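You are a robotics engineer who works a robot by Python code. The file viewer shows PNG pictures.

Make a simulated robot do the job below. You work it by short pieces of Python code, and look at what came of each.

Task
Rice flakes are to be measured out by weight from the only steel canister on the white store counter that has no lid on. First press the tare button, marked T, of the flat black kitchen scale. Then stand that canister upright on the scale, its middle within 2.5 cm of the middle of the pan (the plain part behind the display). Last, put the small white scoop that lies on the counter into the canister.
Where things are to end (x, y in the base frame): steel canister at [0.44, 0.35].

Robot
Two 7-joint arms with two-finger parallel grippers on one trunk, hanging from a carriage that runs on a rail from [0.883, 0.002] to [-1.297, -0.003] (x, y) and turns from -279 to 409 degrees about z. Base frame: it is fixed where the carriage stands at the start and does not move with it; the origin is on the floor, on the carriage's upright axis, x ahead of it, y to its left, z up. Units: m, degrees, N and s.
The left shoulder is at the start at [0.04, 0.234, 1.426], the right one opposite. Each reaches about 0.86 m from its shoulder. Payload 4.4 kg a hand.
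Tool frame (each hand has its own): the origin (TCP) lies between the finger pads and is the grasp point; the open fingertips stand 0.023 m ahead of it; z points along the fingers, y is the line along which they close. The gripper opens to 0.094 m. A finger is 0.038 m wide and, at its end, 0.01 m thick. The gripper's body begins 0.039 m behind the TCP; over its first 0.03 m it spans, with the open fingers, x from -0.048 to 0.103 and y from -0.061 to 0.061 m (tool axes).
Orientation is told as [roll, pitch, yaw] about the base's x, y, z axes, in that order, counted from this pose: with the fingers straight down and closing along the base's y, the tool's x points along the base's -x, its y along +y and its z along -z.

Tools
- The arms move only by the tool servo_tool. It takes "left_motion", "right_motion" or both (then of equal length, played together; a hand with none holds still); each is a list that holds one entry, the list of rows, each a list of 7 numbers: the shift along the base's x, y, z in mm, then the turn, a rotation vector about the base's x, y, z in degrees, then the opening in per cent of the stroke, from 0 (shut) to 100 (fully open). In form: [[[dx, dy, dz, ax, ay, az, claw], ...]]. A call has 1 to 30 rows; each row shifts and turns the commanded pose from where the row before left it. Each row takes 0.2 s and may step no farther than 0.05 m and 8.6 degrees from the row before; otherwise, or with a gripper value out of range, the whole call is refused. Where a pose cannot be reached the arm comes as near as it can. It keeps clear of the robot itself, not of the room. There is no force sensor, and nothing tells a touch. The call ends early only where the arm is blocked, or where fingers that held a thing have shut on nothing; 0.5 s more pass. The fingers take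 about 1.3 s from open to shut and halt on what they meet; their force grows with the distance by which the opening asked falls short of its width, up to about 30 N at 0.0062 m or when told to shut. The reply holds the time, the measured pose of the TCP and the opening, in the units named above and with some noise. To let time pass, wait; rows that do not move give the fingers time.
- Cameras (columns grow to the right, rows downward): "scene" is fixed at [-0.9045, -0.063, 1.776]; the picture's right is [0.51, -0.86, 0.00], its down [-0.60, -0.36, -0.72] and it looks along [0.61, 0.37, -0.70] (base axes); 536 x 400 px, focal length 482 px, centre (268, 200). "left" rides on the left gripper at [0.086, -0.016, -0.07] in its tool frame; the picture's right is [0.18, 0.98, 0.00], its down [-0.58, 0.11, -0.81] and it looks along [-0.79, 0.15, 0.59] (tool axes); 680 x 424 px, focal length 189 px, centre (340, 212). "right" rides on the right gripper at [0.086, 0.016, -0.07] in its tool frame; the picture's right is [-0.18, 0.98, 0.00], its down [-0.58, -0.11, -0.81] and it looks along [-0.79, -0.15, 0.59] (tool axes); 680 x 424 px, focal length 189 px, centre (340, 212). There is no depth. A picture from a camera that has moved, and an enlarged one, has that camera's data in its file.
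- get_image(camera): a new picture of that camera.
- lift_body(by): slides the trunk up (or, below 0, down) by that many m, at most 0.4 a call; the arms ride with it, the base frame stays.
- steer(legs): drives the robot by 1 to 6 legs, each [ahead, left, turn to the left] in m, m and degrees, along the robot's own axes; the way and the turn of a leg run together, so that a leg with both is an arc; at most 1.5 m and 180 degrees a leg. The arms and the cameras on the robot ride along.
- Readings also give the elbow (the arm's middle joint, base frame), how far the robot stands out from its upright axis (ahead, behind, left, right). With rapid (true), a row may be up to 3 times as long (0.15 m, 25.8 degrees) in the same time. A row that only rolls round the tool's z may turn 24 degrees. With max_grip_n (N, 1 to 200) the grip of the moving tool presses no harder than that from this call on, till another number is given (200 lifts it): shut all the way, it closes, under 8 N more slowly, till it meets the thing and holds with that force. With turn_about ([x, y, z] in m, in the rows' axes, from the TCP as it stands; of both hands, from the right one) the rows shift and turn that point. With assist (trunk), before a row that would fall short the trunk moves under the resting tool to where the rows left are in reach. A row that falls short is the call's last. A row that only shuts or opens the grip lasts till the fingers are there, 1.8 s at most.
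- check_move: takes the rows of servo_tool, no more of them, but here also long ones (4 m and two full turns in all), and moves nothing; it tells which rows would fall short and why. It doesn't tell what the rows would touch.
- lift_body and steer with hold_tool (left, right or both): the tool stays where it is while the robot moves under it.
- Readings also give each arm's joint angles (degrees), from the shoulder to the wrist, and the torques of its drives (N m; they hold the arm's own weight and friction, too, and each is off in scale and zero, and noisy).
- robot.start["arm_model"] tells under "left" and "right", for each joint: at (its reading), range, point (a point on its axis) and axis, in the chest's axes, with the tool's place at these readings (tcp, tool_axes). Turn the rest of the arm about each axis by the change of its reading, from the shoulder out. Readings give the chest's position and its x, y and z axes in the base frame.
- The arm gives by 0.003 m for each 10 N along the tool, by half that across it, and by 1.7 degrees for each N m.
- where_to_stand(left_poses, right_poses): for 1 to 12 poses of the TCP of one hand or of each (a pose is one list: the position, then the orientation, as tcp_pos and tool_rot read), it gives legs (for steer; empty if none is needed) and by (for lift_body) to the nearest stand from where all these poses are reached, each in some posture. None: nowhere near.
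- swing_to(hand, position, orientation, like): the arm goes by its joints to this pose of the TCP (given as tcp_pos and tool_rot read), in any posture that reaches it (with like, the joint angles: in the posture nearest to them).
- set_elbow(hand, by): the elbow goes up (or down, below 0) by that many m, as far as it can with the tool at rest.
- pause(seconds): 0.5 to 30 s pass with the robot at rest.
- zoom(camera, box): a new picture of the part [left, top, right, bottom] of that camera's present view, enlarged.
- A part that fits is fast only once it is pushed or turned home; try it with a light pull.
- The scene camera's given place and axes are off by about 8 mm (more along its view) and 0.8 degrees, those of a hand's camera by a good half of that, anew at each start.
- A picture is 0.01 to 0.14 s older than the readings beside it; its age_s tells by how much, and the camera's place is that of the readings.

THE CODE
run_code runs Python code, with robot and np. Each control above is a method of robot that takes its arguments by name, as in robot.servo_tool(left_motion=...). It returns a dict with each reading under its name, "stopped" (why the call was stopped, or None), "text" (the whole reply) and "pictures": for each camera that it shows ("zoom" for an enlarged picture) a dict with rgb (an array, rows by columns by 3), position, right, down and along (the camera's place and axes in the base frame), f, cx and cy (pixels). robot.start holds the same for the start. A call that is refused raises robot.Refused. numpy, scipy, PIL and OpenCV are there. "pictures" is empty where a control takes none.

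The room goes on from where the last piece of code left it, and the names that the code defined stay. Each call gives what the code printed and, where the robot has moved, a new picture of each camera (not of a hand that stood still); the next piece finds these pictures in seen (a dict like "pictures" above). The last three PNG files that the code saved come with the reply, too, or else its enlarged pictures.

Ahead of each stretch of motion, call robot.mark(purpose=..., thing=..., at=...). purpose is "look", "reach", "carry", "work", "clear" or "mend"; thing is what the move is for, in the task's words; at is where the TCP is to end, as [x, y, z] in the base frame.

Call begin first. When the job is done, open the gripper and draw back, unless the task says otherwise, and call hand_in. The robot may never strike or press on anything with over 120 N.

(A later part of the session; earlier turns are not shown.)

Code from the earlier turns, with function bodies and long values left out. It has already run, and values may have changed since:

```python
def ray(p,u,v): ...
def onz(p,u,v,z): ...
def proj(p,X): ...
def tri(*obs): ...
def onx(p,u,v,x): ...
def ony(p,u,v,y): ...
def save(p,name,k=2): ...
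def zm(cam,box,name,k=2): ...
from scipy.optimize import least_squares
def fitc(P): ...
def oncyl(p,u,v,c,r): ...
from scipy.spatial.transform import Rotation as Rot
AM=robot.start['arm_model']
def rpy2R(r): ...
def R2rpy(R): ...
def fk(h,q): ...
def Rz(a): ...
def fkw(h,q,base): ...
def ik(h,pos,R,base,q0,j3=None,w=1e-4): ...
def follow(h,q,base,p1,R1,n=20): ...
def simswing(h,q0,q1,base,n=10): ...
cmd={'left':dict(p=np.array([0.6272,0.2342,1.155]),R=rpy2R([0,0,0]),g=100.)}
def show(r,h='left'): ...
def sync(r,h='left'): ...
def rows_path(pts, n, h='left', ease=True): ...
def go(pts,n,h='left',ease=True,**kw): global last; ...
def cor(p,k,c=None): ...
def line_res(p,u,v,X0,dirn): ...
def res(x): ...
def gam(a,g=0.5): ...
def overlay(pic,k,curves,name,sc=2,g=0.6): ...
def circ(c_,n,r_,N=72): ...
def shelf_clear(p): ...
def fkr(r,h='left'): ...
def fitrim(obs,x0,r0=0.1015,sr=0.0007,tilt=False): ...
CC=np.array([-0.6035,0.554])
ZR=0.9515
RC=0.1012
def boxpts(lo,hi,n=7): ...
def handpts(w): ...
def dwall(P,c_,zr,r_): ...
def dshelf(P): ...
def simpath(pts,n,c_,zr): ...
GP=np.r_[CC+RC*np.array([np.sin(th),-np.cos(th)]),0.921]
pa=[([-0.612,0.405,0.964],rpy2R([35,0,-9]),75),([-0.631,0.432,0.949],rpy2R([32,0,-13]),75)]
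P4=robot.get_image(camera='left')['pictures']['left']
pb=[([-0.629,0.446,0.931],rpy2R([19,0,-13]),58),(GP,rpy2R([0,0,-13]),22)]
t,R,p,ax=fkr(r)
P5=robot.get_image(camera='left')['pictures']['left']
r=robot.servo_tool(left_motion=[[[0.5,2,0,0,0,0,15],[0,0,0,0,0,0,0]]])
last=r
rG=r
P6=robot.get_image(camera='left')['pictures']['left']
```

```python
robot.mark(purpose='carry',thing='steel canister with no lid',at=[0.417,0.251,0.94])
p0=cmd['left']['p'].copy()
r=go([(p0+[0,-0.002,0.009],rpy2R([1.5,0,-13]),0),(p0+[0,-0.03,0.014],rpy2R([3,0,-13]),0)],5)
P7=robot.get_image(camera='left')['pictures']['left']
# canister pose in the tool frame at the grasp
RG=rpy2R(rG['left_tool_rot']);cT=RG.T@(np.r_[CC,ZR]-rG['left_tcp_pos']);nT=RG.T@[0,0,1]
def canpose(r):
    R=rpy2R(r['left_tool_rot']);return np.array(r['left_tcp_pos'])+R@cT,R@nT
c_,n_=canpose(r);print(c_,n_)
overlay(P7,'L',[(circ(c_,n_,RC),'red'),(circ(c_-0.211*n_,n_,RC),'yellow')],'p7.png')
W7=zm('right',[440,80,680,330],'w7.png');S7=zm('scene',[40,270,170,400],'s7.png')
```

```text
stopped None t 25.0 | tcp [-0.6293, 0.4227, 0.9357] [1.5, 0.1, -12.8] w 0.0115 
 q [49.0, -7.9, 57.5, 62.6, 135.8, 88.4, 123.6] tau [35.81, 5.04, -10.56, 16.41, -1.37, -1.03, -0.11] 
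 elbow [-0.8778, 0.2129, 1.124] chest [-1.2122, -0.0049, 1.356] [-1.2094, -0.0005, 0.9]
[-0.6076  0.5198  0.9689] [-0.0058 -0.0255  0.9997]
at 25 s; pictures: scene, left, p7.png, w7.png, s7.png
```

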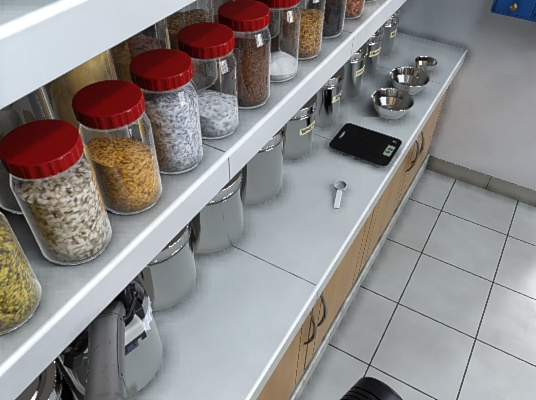

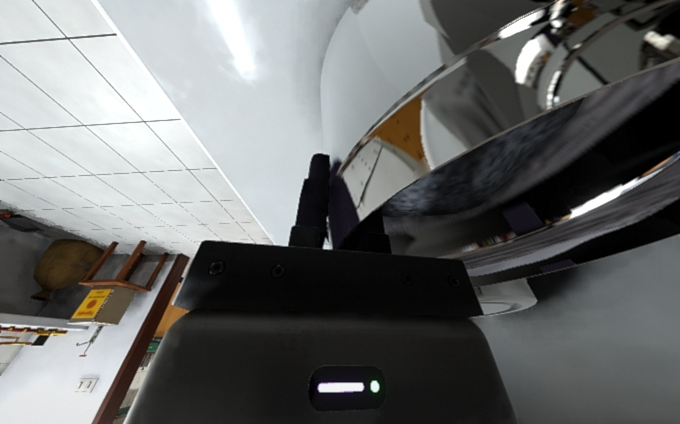

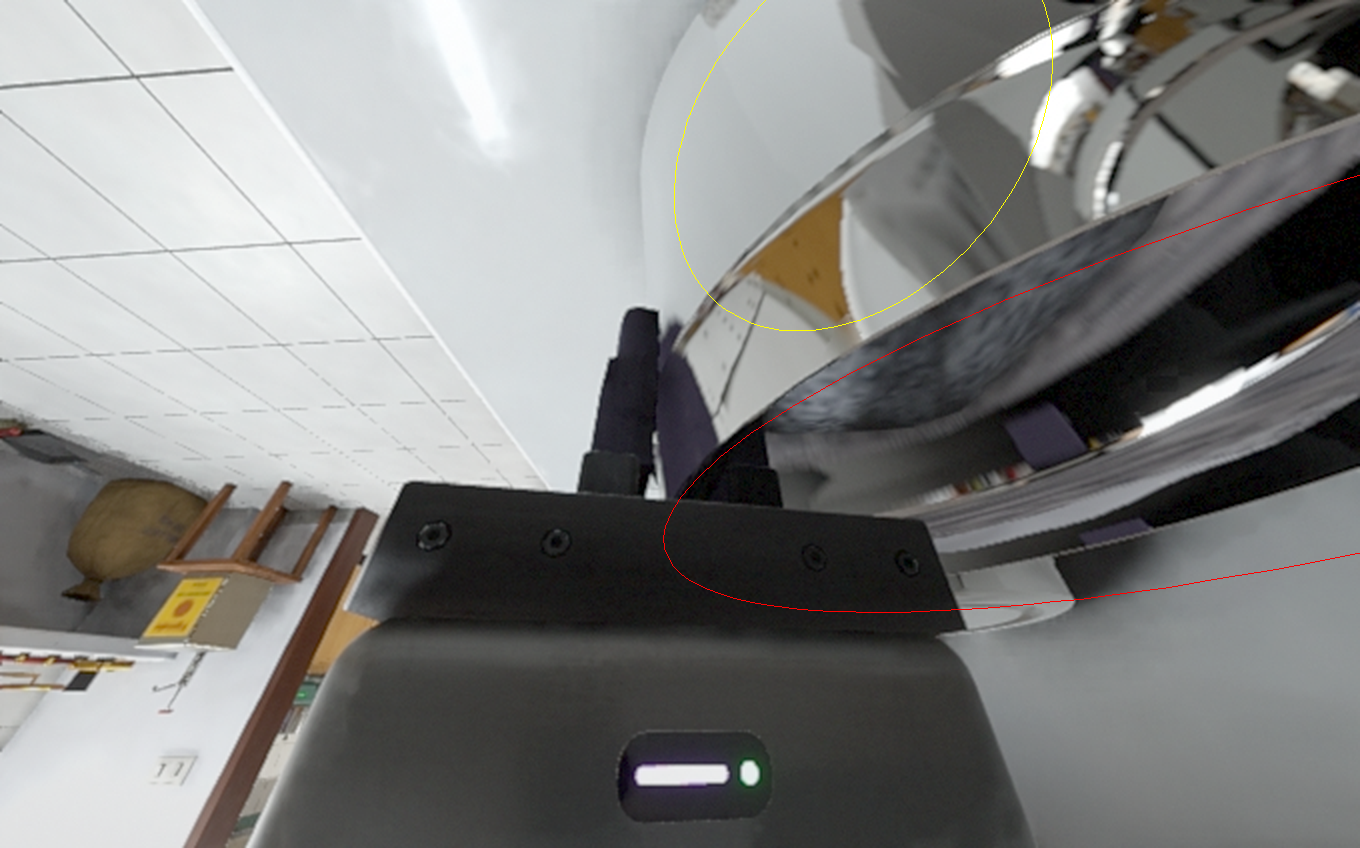

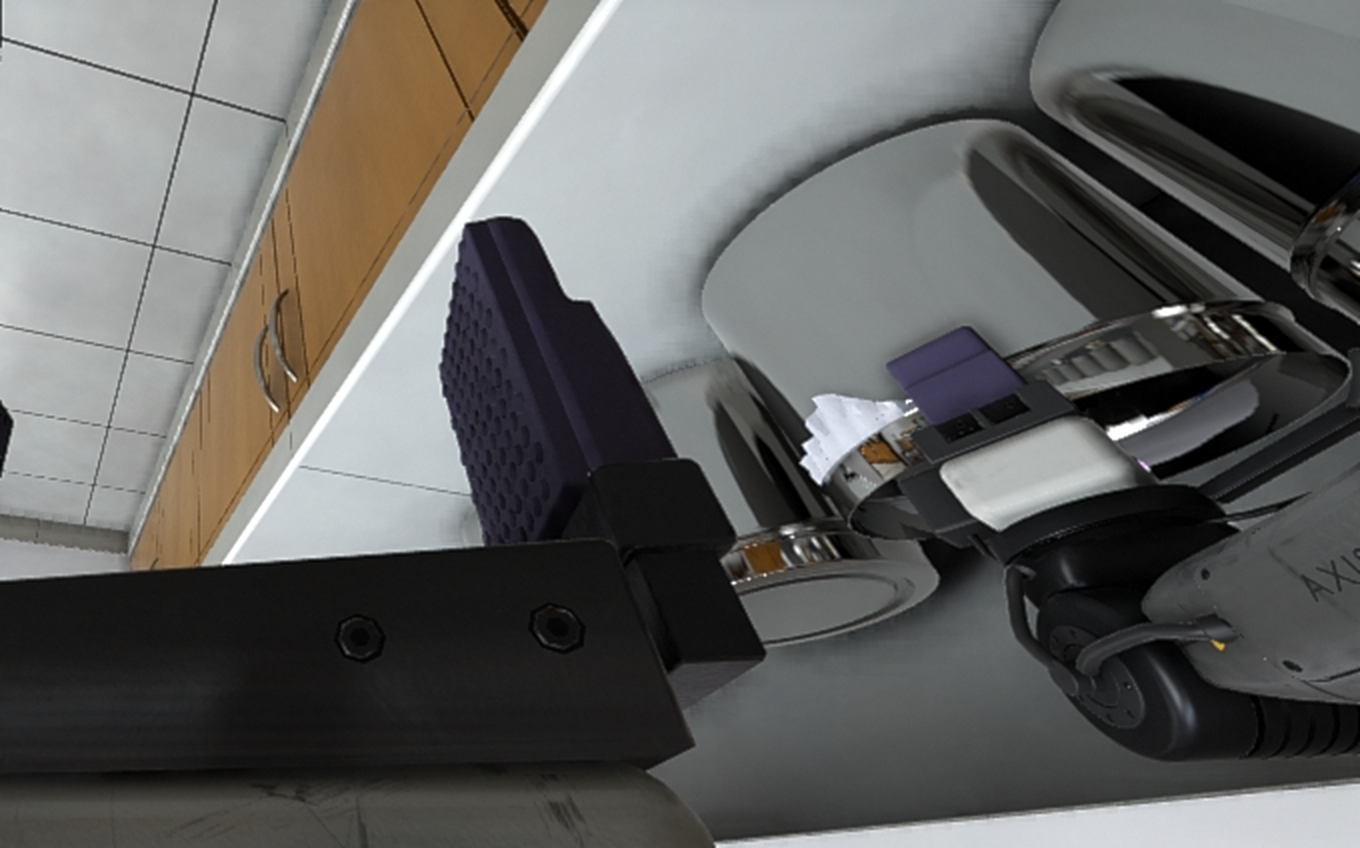

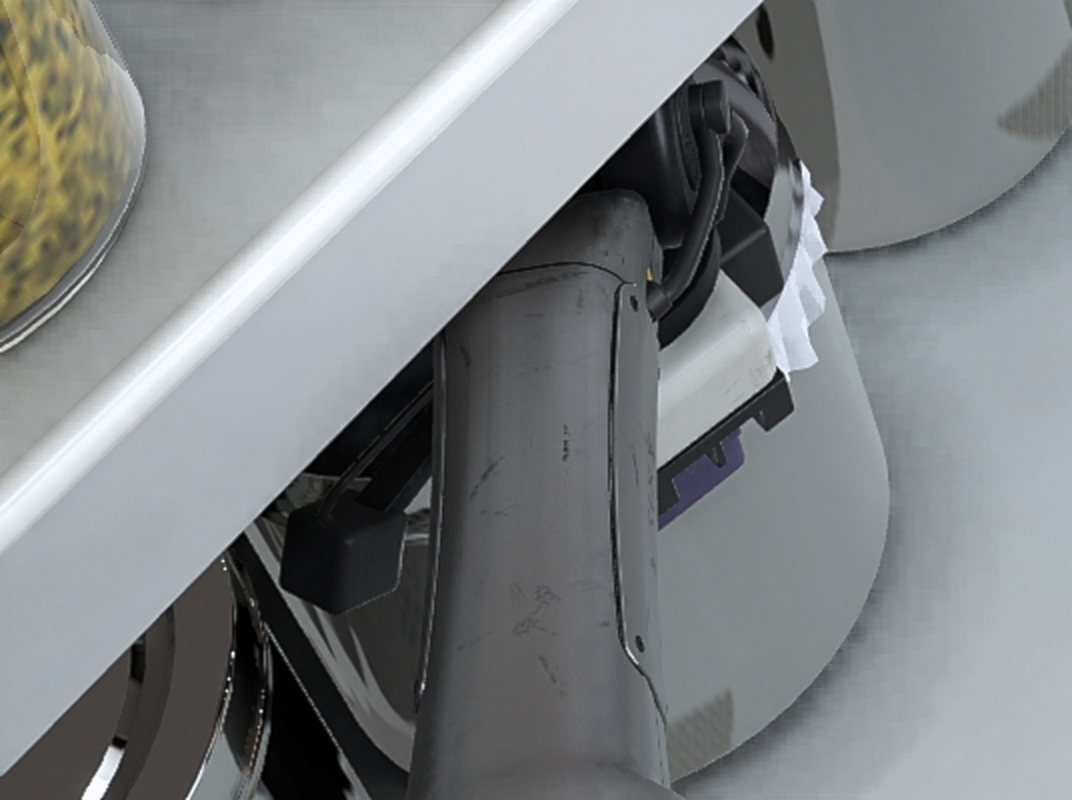

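```python
t,R,p,ax=fkr(last)
Jv=np.cross(ax,t-p);dt=np.array(last['left_joint torques'])-np.array([23.6,1.0,-4.2,10.0,-0.4,0.2,-0.1])
print('dtau',dt,'per N up',Jv[:,2],'wrench',np.linalg.lstsq(np.c_[Jv,ax],dt,rcond=None)[0])
print(fitrim([(P7,'L',[(680,490),(720,447),(780,397),(850,349),(930,303),(1040,250),(1160,196),(1260,155),(1355,118),(950,574),(1060,555),(1160,530),(1260,500),(1355,469)],0.004)],[-0.607,0.52,0.958,0.1012,0.01,0.05],r0=0.1012,tilt=True))
def best(h,pos,R,b_,q0):
    rg=np.array(AM[h]['range']);q0=np.array(q0,float)
    def f(q):
        t,Rq,p,_=fkw(h,q,b_);m=np.minimum(q-rg[:,0],rg[:,1]-q);m[3]=min(m[3],(q[3]-20)/2)
        return np.r_[t-pos,0.3*Rot.from_matrix(Rq@R.T).as_rotvec(),1e-3*np.exp(-np.clip(m,-30,200)/10)]
    s=least_squares(f,q0,x_scale=50,max_nfev=60);q=s.x;m=np.minimum(q-rg[:,0],rg[:,1]-q);m[3]=min(m[3],(q[3]-20)/2)
    return q,(m.min() if np.linalg.norm(s.fun[:6])<0.001 else -99),fkw(h,q,b_)[2]
def rimpose(c_,th,z,tilt=0,flip=False):
    # tilt leans the wrist along -tangent; the closing line stays radial
    a_=np.radians(th);n=np.array([np.sin(a_),-np.cos(a_),0])
    return np.array([c_[0],c_[1],z])+0.1003*n,Rot.from_rotvec(n*np.radians(tilt)).as_matrix()@rpy2R([0,0,th-(180 if flip else 0)])
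print(rimpose([0,0.33],90,0.93,22,True))
for H_ in [1.356,1.42]:
  for hb,Xs in [(20,[0.25,0.32,0.38]),(35,[0.25,0.33,0.41]),(50,[0.2,0.3,0.38]),(70,[0.05,0.15,0.22]),(90,[-0.1,0,0.06])]:
    for X in Xs:
        b_=(0,hb,H_);c_=[X,0.335]
        ql,ml,pl_=best('left',*rimpose(c_,-58,0.921),b_,[10,-20,10,100,155,100,110-hb])
        qr,mr,pr_=best('right',*rimpose(c_,90,0.931,22,True),b_,[70,0,-90,70,-110,60,-20])
        print(H_,hb,X,'L',ql.round(0),round(ml,1),'R',qr.round(0),round(mr,1),pl_[3].round(2),pr_[3].round(2))
```

```text
dtau [12.21  4.04 -6.36  6.41 -0.97 -1.23 -0.01] per N up [ 0.5474  0.12   -0.2127  0.2392 -0.0028 -0.0032 -0.    ] wrench [-0.8739  0.1346 22.6894  1.7038 -0.2619 -0.1382]
(array([-0.6083,  0.5197,  0.9581,  0.1012,  0.0128,  0.0635]), np.float64(0.6382236860258644), array([0.001 , 0.001 , 0.0006, 0.0007, 0.0046, 0.0041]))
(array([0.1003, 0.33  , 0.93  ]), array([[-0.    ,  1.    ,  0.    ],
       [ 0.9272,  0.    ,  0.3746],
       [ 0.3746,  0.    , -0.9272]]))
1.356 20 0.25 L [-20. -20.   8. 132. 163. 107.  82.] 1.0 R [  55.   -5.  -92.   73. -128.   60.   12.] 18.4 [-0.09  0.08  1.01] [ 0.38 -0.04  1.14]
1.356 20 0.32 L [-10. -20.   5. 123. 160. 109.  87.] 3.3 R [  59.   -5.  -90.   63. -119.   56.    0.] 18.5 [-0.03  0.11  1.  ] [ 0.39 -0.04  1.16]
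1.356 20 0.38 L [ -2. -20.   4. 114. 159. 110.  90.] 3.4 R [  61.   -7.  -90.   50. -110.   53.  -13.] 14.8 [0.02 0.13 1.  ] [ 0.4  -0.03  1.18]
1.356 35 0.25 L [-15. -19.  -5. 124. 159. 109.  80.] 4.2 R [  65.   11. -102.   87. -127.   54.   33.] 33.4 [-0.08  0.08  1.01] [ 0.47 -0.01  1.19]
1.356 35 0.33 L [ -4. -19.  -9. 112. 159. 109.  88.] 3.6 R [  65.   14.  -98.   78. -119.   51.   17.] 29.0 [-0.02  0.11  1.  ] [ 0.48 -0.03  1.19]
1.356 35 0.41 L [  7. -21. -10.  97. 160. 107.  94.] 2.2 R [  63.   15.  -90.   65. -111.   51.   -2.] 22.5 [0.04 0.14 1.01] [ 0.47 -0.03  1.19]
1.356 50 0.2 L [-16. -18. -13. 122. 158. 108.  73.] 5.0 R [  69.   22. -110.  102. -137.   55.   58.] 26.6 [-0.1   0.05  1.01] [0.51 0.06 1.22]
1.356 50 0.3 L [ -4. -20. -20. 107. 159. 109.  85.] 3.2 R [  67.   31. -103.   95. -129.   50.   39.] 35.2 [-0.04  0.1   1.01] [0.53 0.01 1.22]
1.356 50 0.38 L [  7. -23. -23.  91. 161. 106.  93.] 0.4 R [  64.   35.  -96.   86. -119.   48.   21.] 33.2 [0.01 0.13 1.02] [ 0.54 -0.02  1.21]
1.356 70 0.05 L [-22. -18.  -9. 129. 159. 107.  47.] 4.8 R [  72.   19. -122.  116. -148.   68.   99.] 15.8 [-0.13 -0.02  1.02] [0.44 0.24 1.23]
1.356 70 0.15 L [-15. -18. -22. 118. 157. 108.  63.] 5.0 R [  67.   37. -114.  117. -150.   63.   82.] 14.4 [-0.11  0.02  1.01] [0.52 0.16 1.22]
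1.356 70 0.22 L [ -8. -20. -29. 107. 158. 108.  73.] 3.5 R [  59.   48. -101.  116. -147.   59.   65.] 17.2 [-0.08  0.05  1.01] [0.55 0.09 1.21]
1.356 90 -0.1 L [-16. -20.   4. 128. 161. 109.  17.] 2.8 R [  71.   10. -123.  115. -144.   79.  123.] 19.7 [-0.11 -0.03  1.01] [0.27 0.39 1.22]
1.356 90 0 L [-17. -18. -15. 122. 158. 108.  35.] 5.3 R [  73.   26. -127.  124. -152.   76.  120.] 11.7 [-0.11 -0.04  1.01] [0.37 0.37 1.23]
1.356 90 0.06 L [-15. -18. -24. 117. 157. 108.  45.] 5.1 R [  71.   38. -126.  127. -157.   73.  113.] 6.7 [-0.11 -0.03  1.01] [0.44 0.33 1.24]
1.42 20 0.25 L [-21. -21.  11. 122. 165.  96.  82.] -0.7 R [  50.   -7.  -92.   62. -130.   54.    6.] 15.7 [-0.09  0.08  1.08] [ 0.35 -0.04  1.18]
1.42 20 0.32 L [-12. -20.   8. 113. 162.  98.  87.] 1.8 R [  53.   -9.  -91.   50. -119.   50.   -7.] 14.4 [-0.04  0.1   1.07] [ 0.36 -0.02  1.2 ]
1.42 20 0.38 L [ -3. -20.   6. 105. 161.  98.  91.] 3.2 R [  56.  -14.  -90.   31. -106.   46.  -25.] 5.7 [0.01 0.12 1.06] [0.36 0.01 1.22]
1.42 35 0.25 L [-16. -19.  -2. 114. 161.  97.  81.] 2.7 R [  59.    8. -103.   77. -130.   48.   29.] 28.5 [-0.09  0.08  1.07] [ 0.44 -0.01  1.22]
1.42 35 0.33 L [ -6. -19.  -6. 103. 160.  98.  88.] 3.8 R [  58.   11.  -97.   68. -121.   46.   11.] 23.8 [-0.03  0.11  1.07] [ 0.45 -0.02  1.22]
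1.42 35 0.41 L [  6. -20.  -8.  88. 160.  97.  95.] 2.5 R [  58.   10.  -90.   53. -110.   45.   -9.] 16.4 [0.03 0.14 1.08] [ 0.45 -0.01  1.22]
1.42 50 0.2 L [-17. -18. -10. 113. 160.  97.  74.] 3.9 R [  64.   19. -114.   93. -141.   48.   59.] 22.6 [-0.11  0.05  1.07] [0.49 0.06 1.25]
1.42 50 0.3 L [ -5. -19. -17.  98. 160.  98.  85.] 3.7 R [  61.   28. -105.   86. -132.   43.   38.] 32.4 [-0.05  0.1   1.07] [0.51 0.02 1.25]
1.42 50 0.38 L [  6. -22. -20.  82. 161.  95.  93.] 0.9 R [  59.   31.  -97.   77. -120.   41.   18.] 28.4 [0.   0.13 1.08] [ 0.52 -0.01  1.24]
1.42 70 0.05 L [-24. -18.  -5. 119. 161.  95.  48.] 2.7 R [  67.   16. -126.  106. -153.   62.  101.] 10.8 [-0.13 -0.03  1.08] [0.42 0.24 1.26]
1.42 70 0.15 L [-16. -17. -19. 108. 159.  97.  64.] 5.3 R [  61.   34. -115.  108. -155.   57.   83.] 9.0 [-0.12  0.01  1.07] [0.5  0.16 1.25]
1.42 70 0.22 L [ -9. -19. -26.  98. 159.  97.  74.] 4.3 R [  49.   45.  -97.  106. -152.   55.   63.] 12.1 [-0.09  0.05  1.07] [0.53 0.08 1.23]
1.42 90 -0.1 L [-17. -20.   7. 118. 163.  97.  17.] 1.0 R [  66.    8. -128.  106. -149.   73.  124.] 15.0 [-0.11 -0.04  1.07] [0.26 0.37 1.25]
1.42 90 0 L [-18. -17. -12. 113. 160.  97.  36.] 4.2 R [  68.   22. -132.  115. -157.   70.  123.] 6.8 [-0.12 -0.04  1.07] [0.35 0.36 1.27]
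1.42 90 0.06 L [-17. -17. -21. 108. 158.  97.  46.] 5.5 R [  67.   33. -131.  118. -162.   67.  118.] 1.7 [-0.11 -0.03  1.07] [0.42 0.33 1.27]
at 25 s; pictures: none, as the robot has not moved
```

```python
p1=cmd['left']['p'].copy()
pc=[(p1+[0.003,-0.06,-0.002],rpy2R([2,0,-13]),0),(p1+[0.022,-0.175,-0.004],rpy2R([2,0,-13]),0),(np.array([p1[0]+0.025,p1[1]-0.195,0.921]),rpy2R([0,0,-13]),0)]
rows,_=rows_path(pc,13);print(robot.check_move(left_motion=[rows])['text'])
robot.mark(purpose='carry',thing='steel canister with no lid',at=[float(v) for v in pc[-1][0]])
r=go(pc,13)
P8=robot.get_image(camera='left')['pictures']['left']
c_,n_=canpose(r);print(c_,n_)
overlay(P8,'L',[(circ(c_,n_,RC),'red'),(circ(c_-0.211*n_,n_,RC),'yellow')],'p8.png')
W8=zm('right',[400,40,680,290],'w8.png');S8=zm('scene',[60,240,280,400],'s8.png')
```

```text
every row is in reach
stopped None t 28.5 | tcp [-0.6024, 0.2296, 0.9234] [0.3, 0.0, -12.7] w 0.0069 
 q [42.1, -19.2, 36.8, 61.6, 143.0, 90.3, 146.4] tau [30.69, -4.24, -7.37, 14.72, -0.89, -0.21, -0.37] 
 elbow [-0.9128, 0.1323, 1.1067] chest [-1.211, -0.0024, 1.3583] [-1.2094, -0.0005, 0.9]
[-0.5808  0.3274  0.9545] [-0.0029 -0.0047  1.    ]
at 29 s; pictures: scene, left, p8.png, w8.png, s8.png
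```

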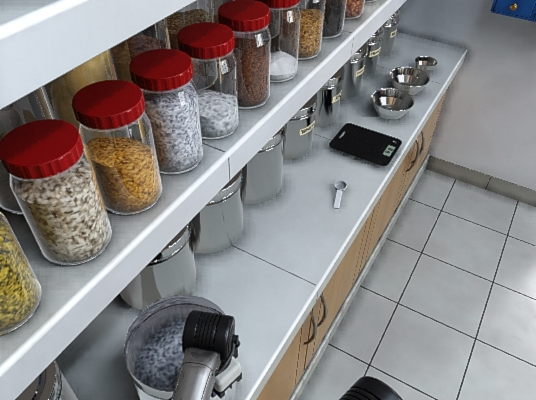

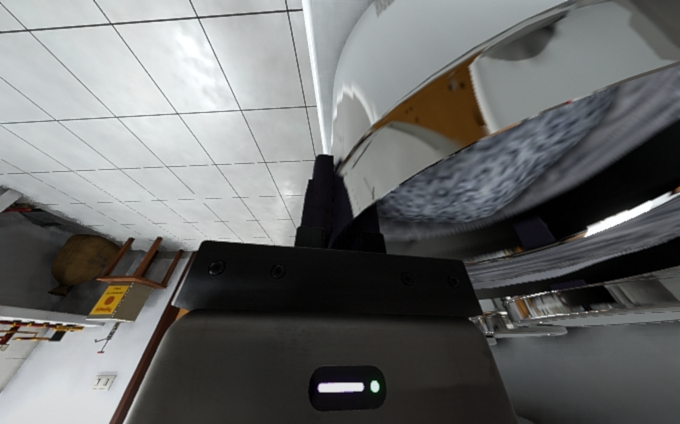

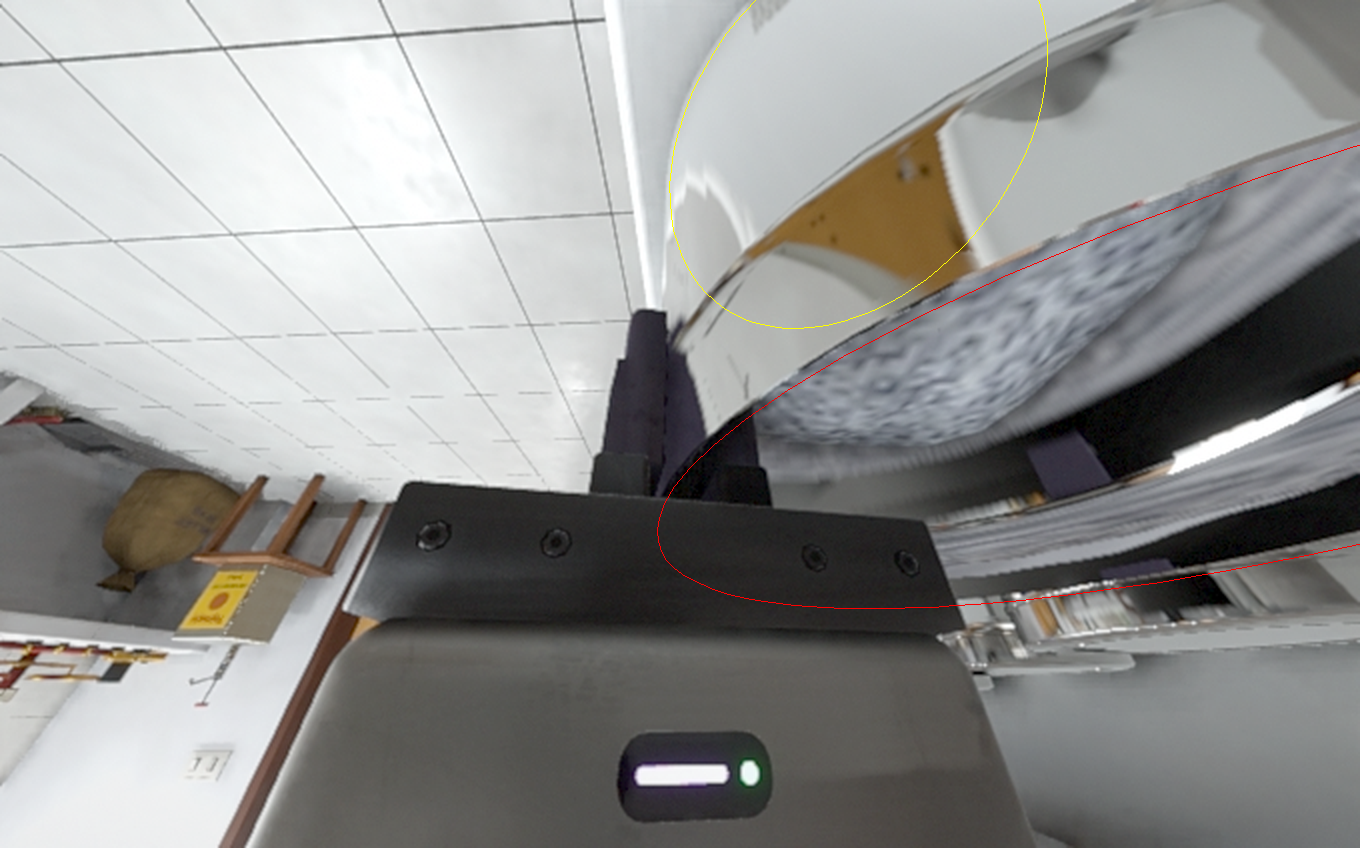

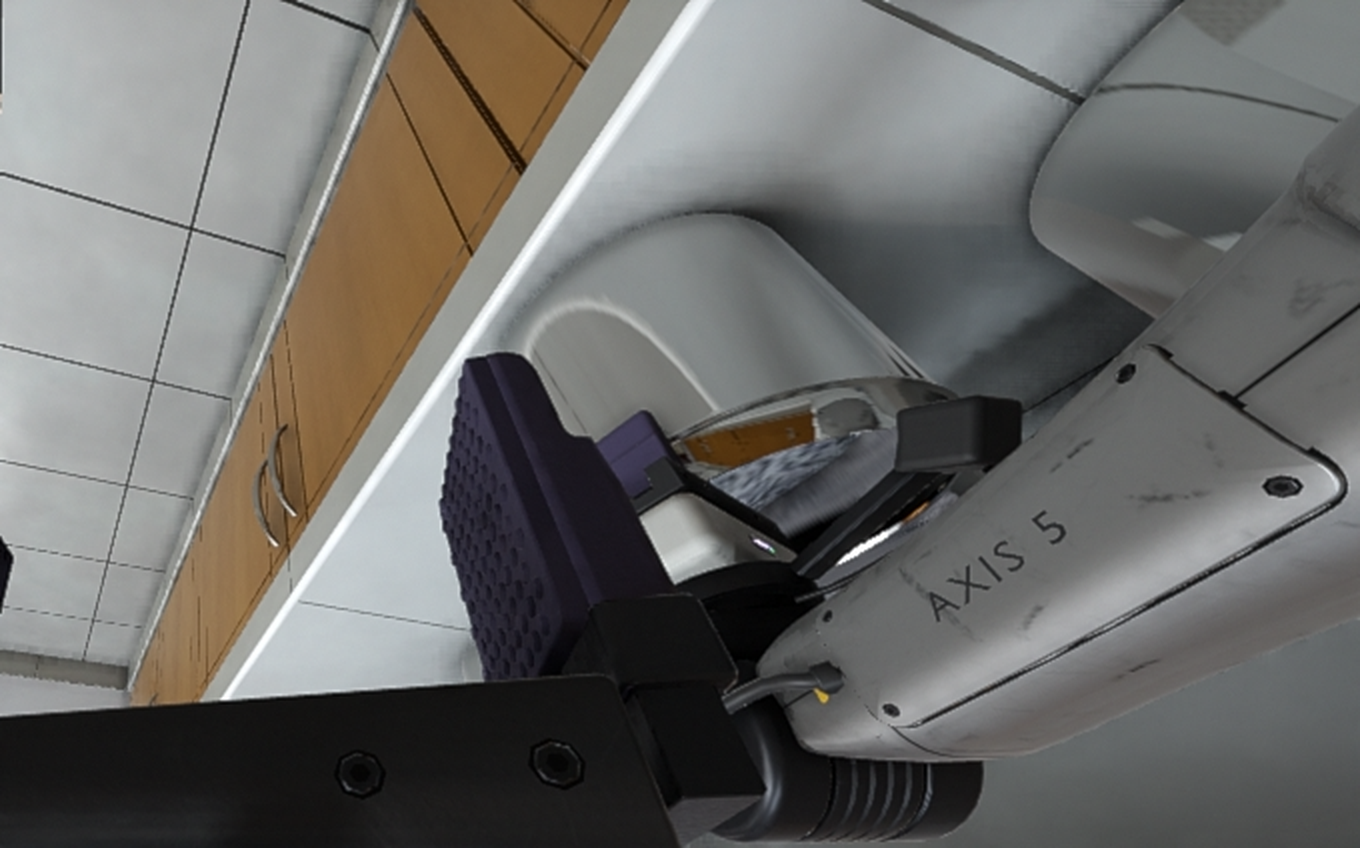

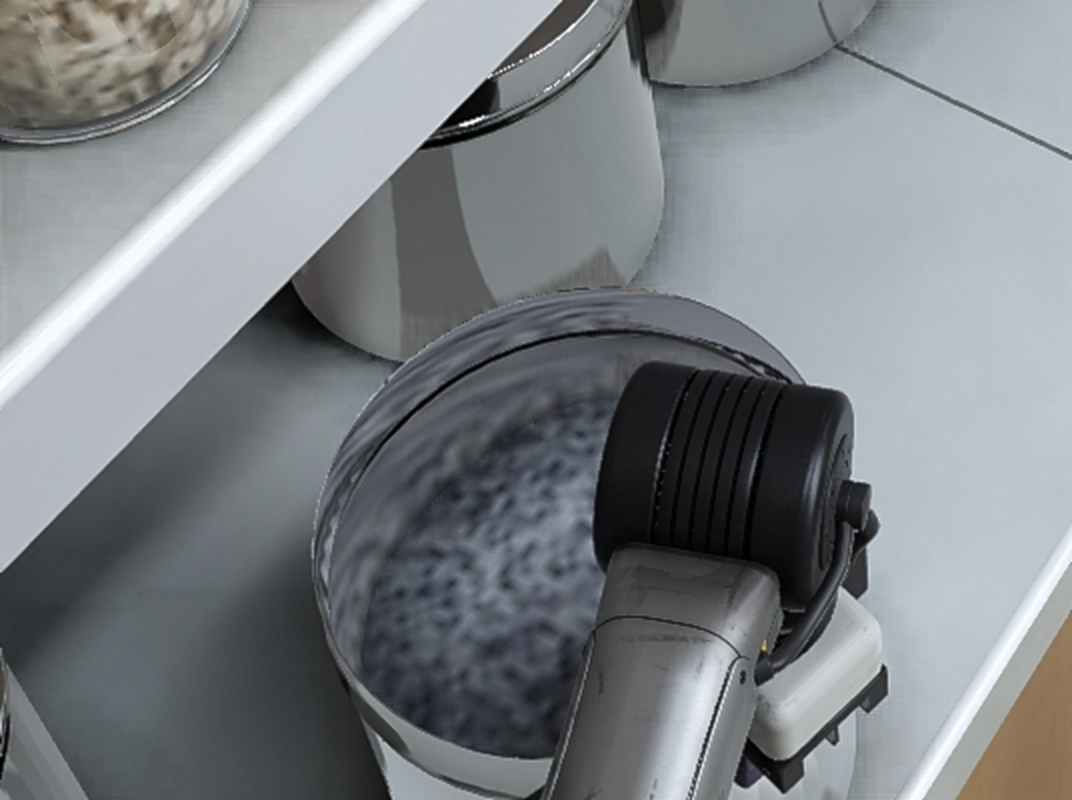

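```python
print(fitrim([(P8,'L',[(672,480),(720,432),(780,388),(850,344),(930,298),(1040,244),(1160,193),(1260,156),(1355,123),(1100,580),(1260,549),(1355,532)],0.004)],[-0.58,0.33,0.952,0.1012],r0=0.1012))
rimS8=[(314,550),(330,475),(380,388),(450,331),(520,300),(590,288),(670,296),(740,325),(795,372),(330,640),(400,722),(480,752),(545,758)]
print(fitrim([(S8,'S',rimS8,0.001)],[-0.58,0.33,0.952,0.1012],r0=0.1012,sr=0.0003))
def Lpose(c_,z,th=-83,tilt=15):return rimpose(c_,th,z,-tilt,True)
def Rpose(c_,z,th=83,tilt=15):return rimpose(c_,th,z,tilt,False)
print(R2rpy(Lpose([0,0],0)[1]),R2rpy(Rpose([0,0],0)[1]),Lpose([0,0],0)[1][:,2],Rpose([0,0],0)[1][:,2])
for H_ in [1.356,1.42]:
  for hb,Xs in [(45,[0.3,0.38]),(60,[0.2,0.3,0.38]),(75,[0.1,0.2]),(90,[0])]:
    for X in Xs:
        b_=(0,hb,H_);c_=[X,0.335]
        out=[]
        for j3 in [-30,-50]:
            q,e_,el=ik('left',*Lpose(c_,0.928),b_,[10,0,j3,100,-20,-80,20],j3);out+=[q.round(0),round(e_,3),el.round(2)]
        qr,mr,pr_=best('right',*Rpose(c_,0.928),b_,[70,20,-95,80,-110,60,-140])
        print(H_,hb,X,'L',*out,'\n        R',qr.round(0),round(mr,1),pr_[3].round(2))
```

```text
(array([-0.5812,  0.3287,  0.9515,  0.1012]), np.float64(1.3752962973337457), array([0.0008, 0.0007, 0.0004, 0.0007]))
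(array([-0.5761,  0.3212,  0.9497,  0.1012]), np.float64(0.6835297680997148), array([0.0014, 0.0019, 0.0036, 0.0003]))
[  0. -15.  97.] [  0. -15.  83.] [-0.0315  0.2569 -0.9659] [ 0.0315  0.2569 -0.9659]
1.356 45 0.3 L [   1.   -2.  -30.  112.  -17. -111.   76.] 0.0 [-0.09  0.2   0.98] [  15.   15.  -50.  112.    7. -113.  102.] 0.0 [-0.11  0.33  1.01] 
        R [  71.   23. -109.   91. -121.   53. -137.] 34.8 [0.51 0.02 1.23]
1.356 45 0.38 L [  10.  -10.  -30.   97.  -19. -108.   77.] 0.0 [-0.02  0.2   1.  ] [  22.    6.  -50.   97.    6. -110.  100.] 0.0 [-0.03  0.32  1.02] 
        R [  78.   24. -118.   81. -106.   43. -150.] 22.5 [0.53 0.02 1.27]
1.356 60 0.2 L [  -7.   -4.  -30.  118.  -22. -106.   58.] 0.0 [-0.16  0.11  0.98] [   8.   14.  -50.  118.    1. -111.   87.] 0.0 [-0.21  0.25  0.99] 
        R [  68.   32. -110.  109. -135.   62. -110.] 28.7 [0.53 0.09 1.22]
1.356 60 0.3 L [  -0.  -18.  -30.  102.  -30. -102.   59.] 0.0 [-0.06  0.11  1.  ] [  14.    0.  -50.  102.   -4. -110.   85.] 0.0 [-0.11  0.24  1.  ] 
        R [  67.   42. -105.  103. -129.   56. -128.] 35.1 [0.56 0.04 1.23]
1.356 60 0.38 L [   9.  -23.  -32.   86.  -29. -100.   66.] 0.0 [-0.    0.14  1.03] [  21.  -10.  -50.   86.   -6. -106.   86.] 0.0 [-0.03  0.24  1.02] 
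        R [  72.   46. -110.   95. -119.   47. -140.] 32.3 [0.57 0.02 1.26]
1.356 75 0.1 L [ -11.   -1.  -30.  122.  -19. -103.   45.] 0.0 [-0.2   0.05  0.98] [   5.   18.  -50.  122.    1. -108.   73.] 0.0 [-0.29  0.17  1.  ] 
        R [  68.   32. -116.  119. -143.   70.  -84.] 20.7 [0.49 0.22 1.22]
1.356 75 0.2 L [-10. -19. -30. 109. -33. -97.  40.] 0.0 [-0.09  0.03  1.01] [   7.    1.  -50.  109.   -9. -108.   69.] 0.0 [-0.18  0.16  0.99] 
        R [  64.   49. -109.  119. -143.   63. -100.] 21.4 [0.55 0.14 1.23]
1.356 90 0 L [  -8.    5.  -30.  123.   -9. -102.   35.] 0.0 [-0.25  0.01  0.98] [   7.   23.  -50.  123.    7. -102.   61.] 0.0 [-0.36  0.1   1.01] 
        R [  68.   28. -120.  123. -145.   77.  -61.] 19.2 [0.39 0.35 1.21]
1.42 45 0.3 L [  -1.   -1.  -30.  103.  -16. -100.   79.] 0.0 [-0.11  0.2   1.05] [  12.   14.  -50.  103.    4. -102.  101.] 0.0 [-0.12  0.31  1.06] 
        R [  66.   20. -111.   81. -123.   47. -139.] 30.7 [0.49 0.02 1.26]
1.42 45 0.38 L [  8.  -9. -30.  88. -18. -98.  80.] 0.0 [-0.03  0.2   1.06] [  19.    5.  -50.   88.    3. -100.  100.] 0.0 [-0.04  0.3   1.07] 
        R [  72.   20. -121.   71. -106.   37. -152.] 19.6 [0.5  0.03 1.29]
1.42 60 0.2 L [ -8.  -2. -30. 109. -20. -96.  63.] 0.0 [-0.17  0.11  1.05] [   5.   14.  -50.  109.   -2. -100.   87.] 0.0 [-0.22  0.23  1.05] 
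        R [  64.   29. -114.  100. -139.   55. -109.] 24.6 [0.51 0.1  1.26]
1.42 60 0.3 L [ -1. -15. -30.  93. -27. -93.  64.] 0.0 [-0.08  0.12  1.06] [ 12.   0. -50.  93.  -6. -99.  85.] 0.0 [-0.12  0.23  1.06] 
        R [  61.   38. -107.   94. -132.   49. -128.] 31.6 [0.54 0.05 1.26]
1.42 60 0.38 L [  8. -22. -30.  76. -29. -90.  69.] 0.0 [-0.01  0.14  1.09] [ 19. -10. -50.  76.  -7. -95.  87.] 0.0 [-0.04  0.23  1.08] 
        R [  66.   41. -111.   86. -121.   41. -140.] 31.9 [0.55 0.04 1.29]
1.42 75 0.1 L [-12.   1. -30. 113. -17. -92.  49.] 0.0 [-0.22  0.05  1.05] [  2.  18. -50. 113.  -2. -96.  73.] 0.0 [-0.29  0.15  1.06] 
        R [  64.   29. -121.  110. -148.   63.  -82.] 15.9 [0.47 0.23 1.26]
1.42 75 0.2 L [ -9. -15. -30. 100. -29. -89.  47.] 0.0 [-0.11  0.04  1.06] [  5.   2. -50. 100. -10. -97.  70.] 0.0 [-0.19  0.15  1.05] 
        R [  57.   45. -108.  110. -148.   58. -101.] 16.3 [0.53 0.14 1.25]
1.42 90 0 L [-10.   6. -30. 114.  -9. -90.  37.] 0.0 [-0.26  0.    1.05] [  4.  22. -50. 114.   4. -91.  60.] 0.0 [-0.35  0.08  1.07] 
        R [  64.   25. -125.  114. -150.   71.  -59.] 14.4 [0.37 0.35 1.25]
at 29 s; pictures: none, as the robot has not moved
```

```python
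CC2=np.array([-0.579,0.325]);HB=60;X=0.28;H2=1.432
b0=(-1.21,0.9,H2)
def to0(pose):
    # pose wanted at the new stand -> the same arm pose at the present stand
    Rr=Rz(0.9-HB);return Rr@pose[0]+[-1.21,-0.003,0],Rr@pose[1]
LP=to0(Lpose([X,0.315],1.003));RP=to0(Rpose([X,0.315],1.003))
print(LP[0],R2rpy(LP[1]),RP[0],R2rpy(RP[1]))
qa=np.array(last['left_joint angles'])
qr,e_,el=follow('right',np.array(last['right_joint angles']),b0,*RP);print(qr.round(0),e_,el)
def cloud(h,q,b_,w=0.04):
    t,R,p,ax=fkw(h,q,b_)
    return np.concatenate([v[::3]@R.T+t for v in handpts(w).values()]+[circ(p[5]+s_*ax[5],ax[5],0.031,16) for s_ in(-0.04,0,0.04)]+[circ(p[5]+s_*ax[4],ax[4],0.035+0.07*s_,16) for s_ in np.linspace(0.04,0.34,10)*(1 if h=='left' else -1)])
from scipy.spatial import cKDTree
for j3 in [-40,-55]:
    qb,e_,el=ik('left',*LP,b0,[12,0,-50,95,-6,-99,85],j3);print(qb.round(0),e_,el)
    T1=cKDTree(cloud('right',qr,b0));T0=cKDTree(cloud('right',np.array(last['right_joint angles']),b0,0.094))
    for s_ in np.linspace(0,1,13):
        q=qa+s_*(qb-qa);P=cloud('left',q,b0);t,R,p,_=fkw('left',q,b0)
        print('  ',round(s_,2),t.round(3),p[5].round(3),p[3].round(3),'shelf',round(dshelf(P),3),'can',round(dwall(P,CC2,0.9515,RC),3),'right',T0.query(P)[0].min().round(3),T1.query(P)[0].min().round(3))
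```

```text
[-0.8575 -0.0023  1.003 ] [  0.  -15.   37.9] [-0.7553 -0.1732  1.003 ] [  0.  -15.   23.9]
[  70.   42. -112.  108. -132.   54. -120.] 3.302250263577417e-07 [-0.8863 -0.4587  1.3215]
[   2.   -8.  -40.  106.  -20. -108.   70.] 3.2687204945827375e-08 [-1.137   0.1647  1.0647]
   0.0 [-0.601  0.233  0.998] [-0.601  0.232  1.16 ] [-0.912  0.134  1.182] shelf 0.08 can 0.027 right 0.119 0.219
   0.08 [-0.575  0.291  1.019] [-0.611  0.226  1.163] [-0.925  0.137  1.168] shelf 0.054 can 0.054 right 0.125 0.226
   0.17 [-0.547  0.321  1.069] [-0.622  0.215  1.166] [-0.94   0.139  1.154] shelf 0.024 can 0.095 right 0.126 0.232
   0.25 [-0.524  0.311  1.129] [-0.634  0.199  1.168] [-0.955  0.142  1.141] shelf -0.0 can 0.134 right 0.123 0.235
   0.33 [-0.51   0.262  1.181] [-0.649  0.179  1.169] [-0.971  0.145  1.129] shelf 0.026 can 0.161 right 0.114 0.235
   0.42 [-0.512  0.186  1.209] [-0.666  0.156  1.169] [-0.989  0.147  1.117] shelf 0.101 can 0.184 right 0.099 0.228
   0.5 [-0.532  0.1    1.206] [-0.687  0.13   1.168] [-1.007  0.149  1.106] shelf 0.172 can 0.205 right 0.068 0.216
   0.58 [-0.57   0.024  1.175] [-0.711  0.103  1.166] [-1.027  0.152  1.096] shelf 0.171 can 0.226 right 0.008 0.178
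   0.67 [-0.62  -0.028  1.125] [-0.739  0.074  1.163] [-1.047  0.154  1.088] shelf 0.17 can 0.246 right 0.001 0.111
   0.75 [-0.677 -0.052  1.073] [-0.771  0.046  1.161] [-1.068  0.156  1.08 ] shelf 0.171 can 0.27 right 0.003 0.036
   0.83 [-0.737 -0.05   1.03 ] [-0.808  0.019  1.159] [-1.091  0.159  1.073] shelf 0.172 can 0.278 right 0.028 0.005
   0.92 [-0.797 -0.03   1.006] [-0.847 -0.006  1.158] [-1.113  0.162  1.068] shelf 0.173 can 0.29 right 0.068 0.04
   1.0 [-0.858 -0.002  1.003] [-0.891 -0.028  1.159] [-1.137  0.165  1.065] shelf 0.174 can 0.301 right 0.107 0.077
[  14.    4.  -55.  106.   -1. -112.   90.] 1.6403695836352055e-08 [-1.0629  0.2359  1.0729]
   0.0 [-0.601  0.233  0.998] [-0.601  0.232  1.16 ] [-0.912  0.134  1.182] shelf 0.08 can 0.027 right 0.119 0.219
   0.08 [-0.562  0.295  1.035] [-0.605  0.23   1.177] [-0.919  0.142  1.171] shelf 0.044 can 0.064 right 0.125 0.23
   0.17 [-0.526  0.324  1.101] [-0.61   0.22   1.192] [-0.928  0.151  1.161] shelf 0.01 can 0.116 right 0.128 0.238
   0.25 [-0.498  0.31   1.177] [-0.618  0.205  1.204] [-0.937  0.159  1.15 ] shelf -0.005 can 0.176 right 0.125 0.245
   0.33 [-0.486  0.254  1.241] [-0.629  0.183  1.213] [-0.947  0.167  1.14 ] shelf 0.021 can 0.211 right 0.118 0.248
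   0.42 [-0.493  0.169  1.275] [-0.644  0.158  1.218] [-0.958  0.175  1.13 ] shelf 0.096 can 0.22 right 0.101 0.245
   0.5 [-0.52   0.075  1.272] [-0.663  0.129  1.218] [-0.97   0.183  1.12 ] shelf 0.13 can 0.229 right 0.066 0.235
   0.58 [-0.565 -0.006  1.235] [-0.687  0.098  1.214] [-0.983  0.191  1.111] shelf 0.123 can 0.24 right 0.005 0.193
   0.67 [-0.622 -0.059  1.175] [-0.717  0.068  1.207] [-0.998  0.2    1.102] shelf 0.118 can 0.254 right 0.001 0.119
   0.75 [-0.683 -0.079  1.11 ] [-0.753  0.039  1.197] [-1.013  0.208  1.094] shelf 0.115 can 0.268 right 0.002 0.049
   0.83 [-0.744 -0.07   1.054] [-0.794  0.012  1.185] [-1.029  0.217  1.086] shelf 0.111 can 0.286 right 0.018 0.017
   0.92 [-0.802 -0.041  1.017] [-0.84  -0.01   1.172] [-1.045  0.226  1.079] shelf 0.108 can 0.304 right 0.059 0.033
   1.0 [-0.858 -0.002  1.003] [-0.891 -0.028  1.159] [-1.063  0.236  1.073] shelf 0.105 can 0.301 right 0.095 0.077
at 29 s; pictures: none, as the robot has not moved
```

```python
RP=to0(Rpose([X+0.07,0.25],1.01))
qr,e_,el=follow('right',np.array(last['right_joint angles']),b0,*RP);print(RP[0],qr.round(0),e_,el)
T1=cKDTree(cloud('right',qr,b0))
for st,rp in [([-0.62,0.15,1.0],[-10,-20,-13]),([-0.60,0.17,1.02],[0,-40,-13])]:
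  qs,e_,el=follow('left',qa,b0,st,rpy2R(rp));print('start',qs.round(0),e_,el)
  for lp in [to0(Lpose([X-0.03,0.30],1.003))]:
    qb,e_,el=ik('left',*lp,b0,[12,0,-50,95,-6,-99,85],-42);print(qb.round(0),e_,el)
    for s_ in np.linspace(0,1,13):
        q=qs+s_*(qb-qs);P=cloud('left',q,b0);t,R,p,_=fkw('left',q,b0)
        u=lp[0]-st;dv=np.linalg.norm(t-st-u*np.clip((t-st)@u/(u@u),0,1))
        print('  ',round(s_,2),t.round(3),p[5].round(3),p[3].round(3),'shelf',round(dshelf(P),3),'can',round(dwall(P,CC2,0.9515,RC),3),'right',T1.query(P)[0].min().round(3),'dev',round(dv,3))
```

```text
[-0.7751 -0.2666  1.01  ] [  71.   56. -113.  112. -131.   49. -129.] 3.183697278827597e-07 [-0.9448 -0.5244  1.3446]
start [ 30. -23.  25.  75. 164.  85. 148.] 0.019738570954480082 [-0.97    0.1042  1.1445]
[  -1.   -4.  -42.  112.  -19. -109.   72.] 3.3626674392139656e-08 [-1.1573  0.1898  1.0593]
   0.0 [-0.612  0.154  0.998] [-0.654  0.187  1.152] [-0.97   0.104  1.145] shelf 0.125 can 0.048 right 0.288 dev 0.01
   0.08 [-0.585  0.209  1.018] [-0.663  0.18   1.158] [-0.981  0.111  1.134] shelf 0.112 can 0.039 right 0.297 dev 0.071
   0.17 [-0.564  0.241  1.067] [-0.673  0.169  1.163] [-0.993  0.118  1.124] shelf 0.088 can 0.078 right 0.304 dev 0.127
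   0.25 [-0.55   0.237  1.13 ] [-0.685  0.156  1.167] [-1.007  0.125  1.114] shelf 0.048 can 0.137 right 0.307 dev 0.171
   0.33 [-0.549  0.196  1.186] [-0.7    0.14   1.169] [-1.02   0.132  1.105] shelf 0.068 can 0.174 right 0.306 dev 0.205
   0.42 [-0.563  0.128  1.22 ] [-0.717  0.122  1.17 ] [-1.035  0.139  1.096] shelf 0.131 can 0.202 right 0.299 dev 0.228
   0.5 [-0.592  0.051  1.221] [-0.737  0.102  1.17 ] [-1.051  0.146  1.088] shelf 0.18 can 0.229 right 0.265 dev 0.243
   0.58 [-0.634 -0.017  1.191] [-0.76   0.082  1.169] [-1.067  0.153  1.081] shelf 0.175 can 0.251 right 0.214 dev 0.238
   0.67 [-0.683 -0.061  1.14 ] [-0.786  0.061  1.167] [-1.084  0.16   1.075] shelf 0.17 can 0.278 right 0.151 dev 0.211
   0.75 [-0.735 -0.074  1.083] [-0.815  0.041  1.164] [-1.101  0.167  1.07 ] shelf 0.166 can 0.298 right 0.11 dev 0.169
   0.83 [-0.786 -0.059  1.036] [-0.847  0.022  1.162] [-1.12   0.175  1.065] shelf 0.163 can 0.308 right 0.093 dev 0.116
   0.92 [-0.835 -0.025  1.008] [-0.882  0.005  1.16 ] [-1.138  0.182  1.062] shelf 0.158 can 0.31 right 0.129 dev 0.059
   1.0 [-0.886  0.016  1.003] [-0.919 -0.01   1.159] [-1.157  0.19   1.059] shelf 0.154 can 0.309 right 0.181 dev 0.0
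start [ 23. -23.  18.  84. 164.  65. 153.] 0.03674620166796339 [-1.0087  0.0999  1.1226]
[  -1.   -4.  -42.  112.  -19. -109.   72.] 3.3626674392139656e-08 [-1.1573  0.1898  1.0593]
   0.0 [-0.593  0.163  1.021] [-0.69   0.168  1.151] [-1.009  0.1    1.123] shelf 0.144 can 0.052 right 0.295 dev 0.01
   0.08 [-0.575  0.198  1.059] [-0.698  0.159  1.157] [-1.018  0.107  1.115] shelf 0.122 can 0.075 right 0.3 dev 0.053
   0.17 [-0.565  0.206  1.113] [-0.707  0.147  1.162] [-1.028  0.114  1.107] shelf 0.095 can 0.097 right 0.301 dev 0.105
   0.25 [-0.565  0.183  1.169] [-0.719  0.133  1.166] [-1.039  0.122  1.1  ] shelf 0.083 can 0.164 right 0.299 dev 0.153
   0.33 [-0.576  0.133  1.211] [-0.732  0.118  1.169] [-1.05   0.129  1.093] shelf 0.111 can 0.208 right 0.294 dev 0.196
   0.42 [-0.6    0.067  1.229] [-0.747  0.101  1.17 ] [-1.062  0.136  1.087] shelf 0.168 can 0.229 right 0.273 dev 0.23
   0.5 [-0.635 -0.     1.218] [-0.765  0.084  1.17 ] [-1.074  0.143  1.081] shelf 0.184 can 0.248 right 0.22 dev 0.243
   0.58 [-0.677 -0.053  1.181] [-0.785  0.067  1.169] [-1.087  0.151  1.076] shelf 0.179 can 0.269 right 0.175 dev 0.234
   0.67 [-0.721 -0.083  1.13 ] [-0.807  0.05   1.168] [-1.1    0.158  1.072] shelf 0.174 can 0.294 right 0.109 dev 0.205
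   0.75 [-0.765 -0.085  1.076] [-0.832  0.033  1.166] [-1.114  0.166  1.067] shelf 0.169 can 0.314 right 0.097 dev 0.162
   0.83 [-0.806 -0.063  1.033] [-0.859  0.017  1.163] [-1.128  0.174  1.064] shelf 0.165 can 0.322 right 0.097 dev 0.111
   0.92 [-0.846 -0.026  1.007] [-0.888  0.003  1.161] [-1.142  0.182  1.061] shelf 0.159 can 0.318 right 0.133 dev 0.056
   1.0 [-0.886  0.016  1.003] [-0.919 -0.01   1.159] [-1.157  0.19   1.059] shelf 0.154 can 0.309 right 0.181 dev 0.0
at 29 s; pictures: none, as the robot has not moved
```

```python
lp=to0(Lpose([X-0.03,0.30],1.003))
qb,e_,el=ik('left',*lp,b0,[12,0,-50,95,-6,-99,85],-42)
for pit,wr in [(-50,[-0.65,0.225,1.16]),(-62,[-0.66,0.225,1.16])]:
    Rs=rpy2R([0,pit,-5]);st=np.array(wr)+0.162*Rs[:,2]
    qs,e_,el=follow('left',qa,b0,st,Rs);print('start',st,qs.round(0),e_,el)
    for s_ in np.linspace(0,1,13):
        q=qs+s_*(qb-qs);P=cloud('left',q,b0);t,R,p,_=fkw('left',q,b0)
        u=lp[0]-st;dv=np.linalg.norm(t-st-u*np.clip((t-st)@u/(u@u),0,1))
        print('  ',round(s_,2),t.round(3),p[5].round(3),p[3].round(3),'shelf',round(dshelf(P),3),'can',round(dwall(P,CC2,0.9515,RC),3),'right',T1.query(P)[0].min().round(3),'dev',round(dv,3))
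print('turn')
for hb in [1,15,30,45,60]:
    b_=(CC2[0]-X,hb,H2)
    print(hb,[(round(dshelf(P),3),round(dwall(P,CC2,0.9515,RC),3),P[:,1].max().round(3),P[:,1].min().round(3)) for P in (cloud('left',qb,b_),cloud('right',qr,b_))])
```

```text
start [-0.5264  0.2142  1.0559] [ 35. -23.  31.  73. 164.  52. 150.] 0.028390811457553622 [-0.9478  0.107   1.1603]
   0.0 [-0.518  0.209  1.057] [-0.637  0.207  1.167] [-0.948  0.107  1.16 ] shelf 0.098 can 0.057 right 0.282 dev 0.01
   0.08 [-0.512  0.247  1.093] [-0.646  0.202  1.173] [-0.96   0.114  1.148] shelf 0.07 can 0.067 right 0.294 dev 0.052
   0.17 [-0.511  0.255  1.146] [-0.657  0.191  1.177] [-0.973  0.121  1.135] shelf 0.047 can 0.129 right 0.305 dev 0.1
   0.25 [-0.516  0.228  1.197] [-0.669  0.177  1.18 ] [-0.987  0.128  1.124] shelf 0.038 can 0.179 right 0.312 dev 0.142
   0.33 [-0.531  0.173  1.233] [-0.684  0.16   1.182] [-1.003  0.134  1.113] shelf 0.071 can 0.199 right 0.314 dev 0.181
   0.42 [-0.556  0.102  1.242] [-0.702  0.14   1.181] [-1.019  0.141  1.103] shelf 0.133 can 0.209 right 0.31 dev 0.212
   0.5 [-0.593  0.031  1.222] [-0.722  0.118  1.179] [-1.036  0.148  1.093] shelf 0.177 can 0.225 right 0.269 dev 0.224
   0.58 [-0.638 -0.025  1.18 ] [-0.746  0.095  1.176] [-1.055  0.154  1.085] shelf 0.172 can 0.246 right 0.215 dev 0.216
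   0.67 [-0.688 -0.057  1.125] [-0.774  0.072  1.173] [-1.074  0.161  1.077] shelf 0.168 can 0.271 right 0.147 dev 0.19
   0.75 [-0.739 -0.063  1.072] [-0.805  0.049  1.168] [-1.094  0.168  1.071] shelf 0.165 can 0.291 right 0.115 dev 0.151
   0.83 [-0.789 -0.047  1.03 ] [-0.84   0.027  1.164] [-1.114  0.175  1.066] shelf 0.162 can 0.301 right 0.098 dev 0.104
   0.92 [-0.837 -0.018  1.006] [-0.878  0.007  1.161] [-1.136  0.182  1.062] shelf 0.158 can 0.306 right 0.133 dev 0.053
   1.0 [-0.886  0.016  1.003] [-0.919 -0.01   1.159] [-1.157  0.19   1.059] shelf 0.154 can 0.309 right 0.181 dev 0.0
start [-0.5175  0.2125  1.0839] [ 32. -23.  24.  76. 164.  42. 157.] 0.05216510979272994 [-0.9637  0.1037  1.1493]
   0.0 [-0.509  0.195  1.087] [-0.647  0.183  1.172] [-0.964  0.104  1.149] shelf 0.115 can 0.069 right 0.285 dev 0.02
   0.08 [-0.508  0.218  1.128] [-0.657  0.176  1.176] [-0.975  0.111  1.138] shelf 0.095 can 0.078 right 0.295 dev 0.045
   0.17 [-0.514  0.212  1.176] [-0.669  0.165  1.179] [-0.988  0.118  1.127] shelf 0.068 can 0.134 right 0.302 dev 0.092
   0.25 [-0.527  0.177  1.219] [-0.682  0.152  1.181] [-1.001  0.125  1.117] shelf 0.077 can 0.192 right 0.305 dev 0.14
   0.33 [-0.549  0.121  1.243] [-0.697  0.136  1.181] [-1.016  0.132  1.107] shelf 0.109 can 0.212 right 0.303 dev 0.183
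   0.42 [-0.58   0.055  1.243] [-0.715  0.118  1.18 ] [-1.031  0.139  1.098] shelf 0.165 can 0.221 right 0.29 dev 0.211
   0.5 [-0.619 -0.007  1.217] [-0.736  0.099  1.178] [-1.047  0.146  1.09 ] shelf 0.179 can 0.236 right 0.231 dev 0.222
   0.58 [-0.664 -0.052  1.172] [-0.759  0.079  1.175] [-1.064  0.153  1.082] shelf 0.174 can 0.257 right 0.182 dev 0.212
   0.67 [-0.711 -0.074  1.118] [-0.785  0.059  1.172] [-1.081  0.16   1.076] shelf 0.17 can 0.282 right 0.119 dev 0.186
   0.75 [-0.757 -0.073  1.067] [-0.815  0.04   1.168] [-1.099  0.167  1.07 ] shelf 0.166 can 0.301 right 0.11 dev 0.147
   0.83 [-0.801 -0.052  1.027] [-0.847  0.021  1.164] [-1.118  0.174  1.065] shelf 0.163 can 0.311 right 0.097 dev 0.101
   0.92 [-0.843 -0.02   1.006] [-0.882  0.005  1.161] [-1.138  0.182  1.062] shelf 0.158 can 0.311 right 0.133 dev 0.052
   1.0 [-0.886  0.016  1.003] [-0.919 -0.01   1.159] [-1.157  0.19   1.059] shelf 0.154 can 0.309 right 0.181 dev 0.0
turn
1 [(np.float64(0.153), np.float64(0.123), np.float64(0.236), np.float64(-0.1)), (np.float64(0.574), np.float64(0.467), np.float64(-0.209), np.float64(-0.56))]
15 [(np.float64(0.147), np.float64(0.099), np.float64(0.249), np.float64(-0.038)), (np.float64(0.466), np.float64(0.38), np.float64(-0.099), np.float64(-0.474))]
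30 [(np.float64(0.151), np.float64(0.04), np.float64(0.247), np.float64(0.03)), (np.float64(0.345), np.float64(0.281), np.float64(0.024), np.float64(-0.352))]
45 [(np.float64(0.117), np.float64(0.026), np.float64(0.265), np.float64(0.096)), (np.float64(0.226), np.float64(0.172), np.float64(0.147), np.float64(-0.207))]
60 [(np.float64(0.065), np.float64(0.025), np.float64(0.314), np.float64(0.084)), (np.float64(0.116), np.float64(0.07), np.float64(0.264), np.float64(-0.05))]
at 29 s; pictures: none, as the robot has not moved
```

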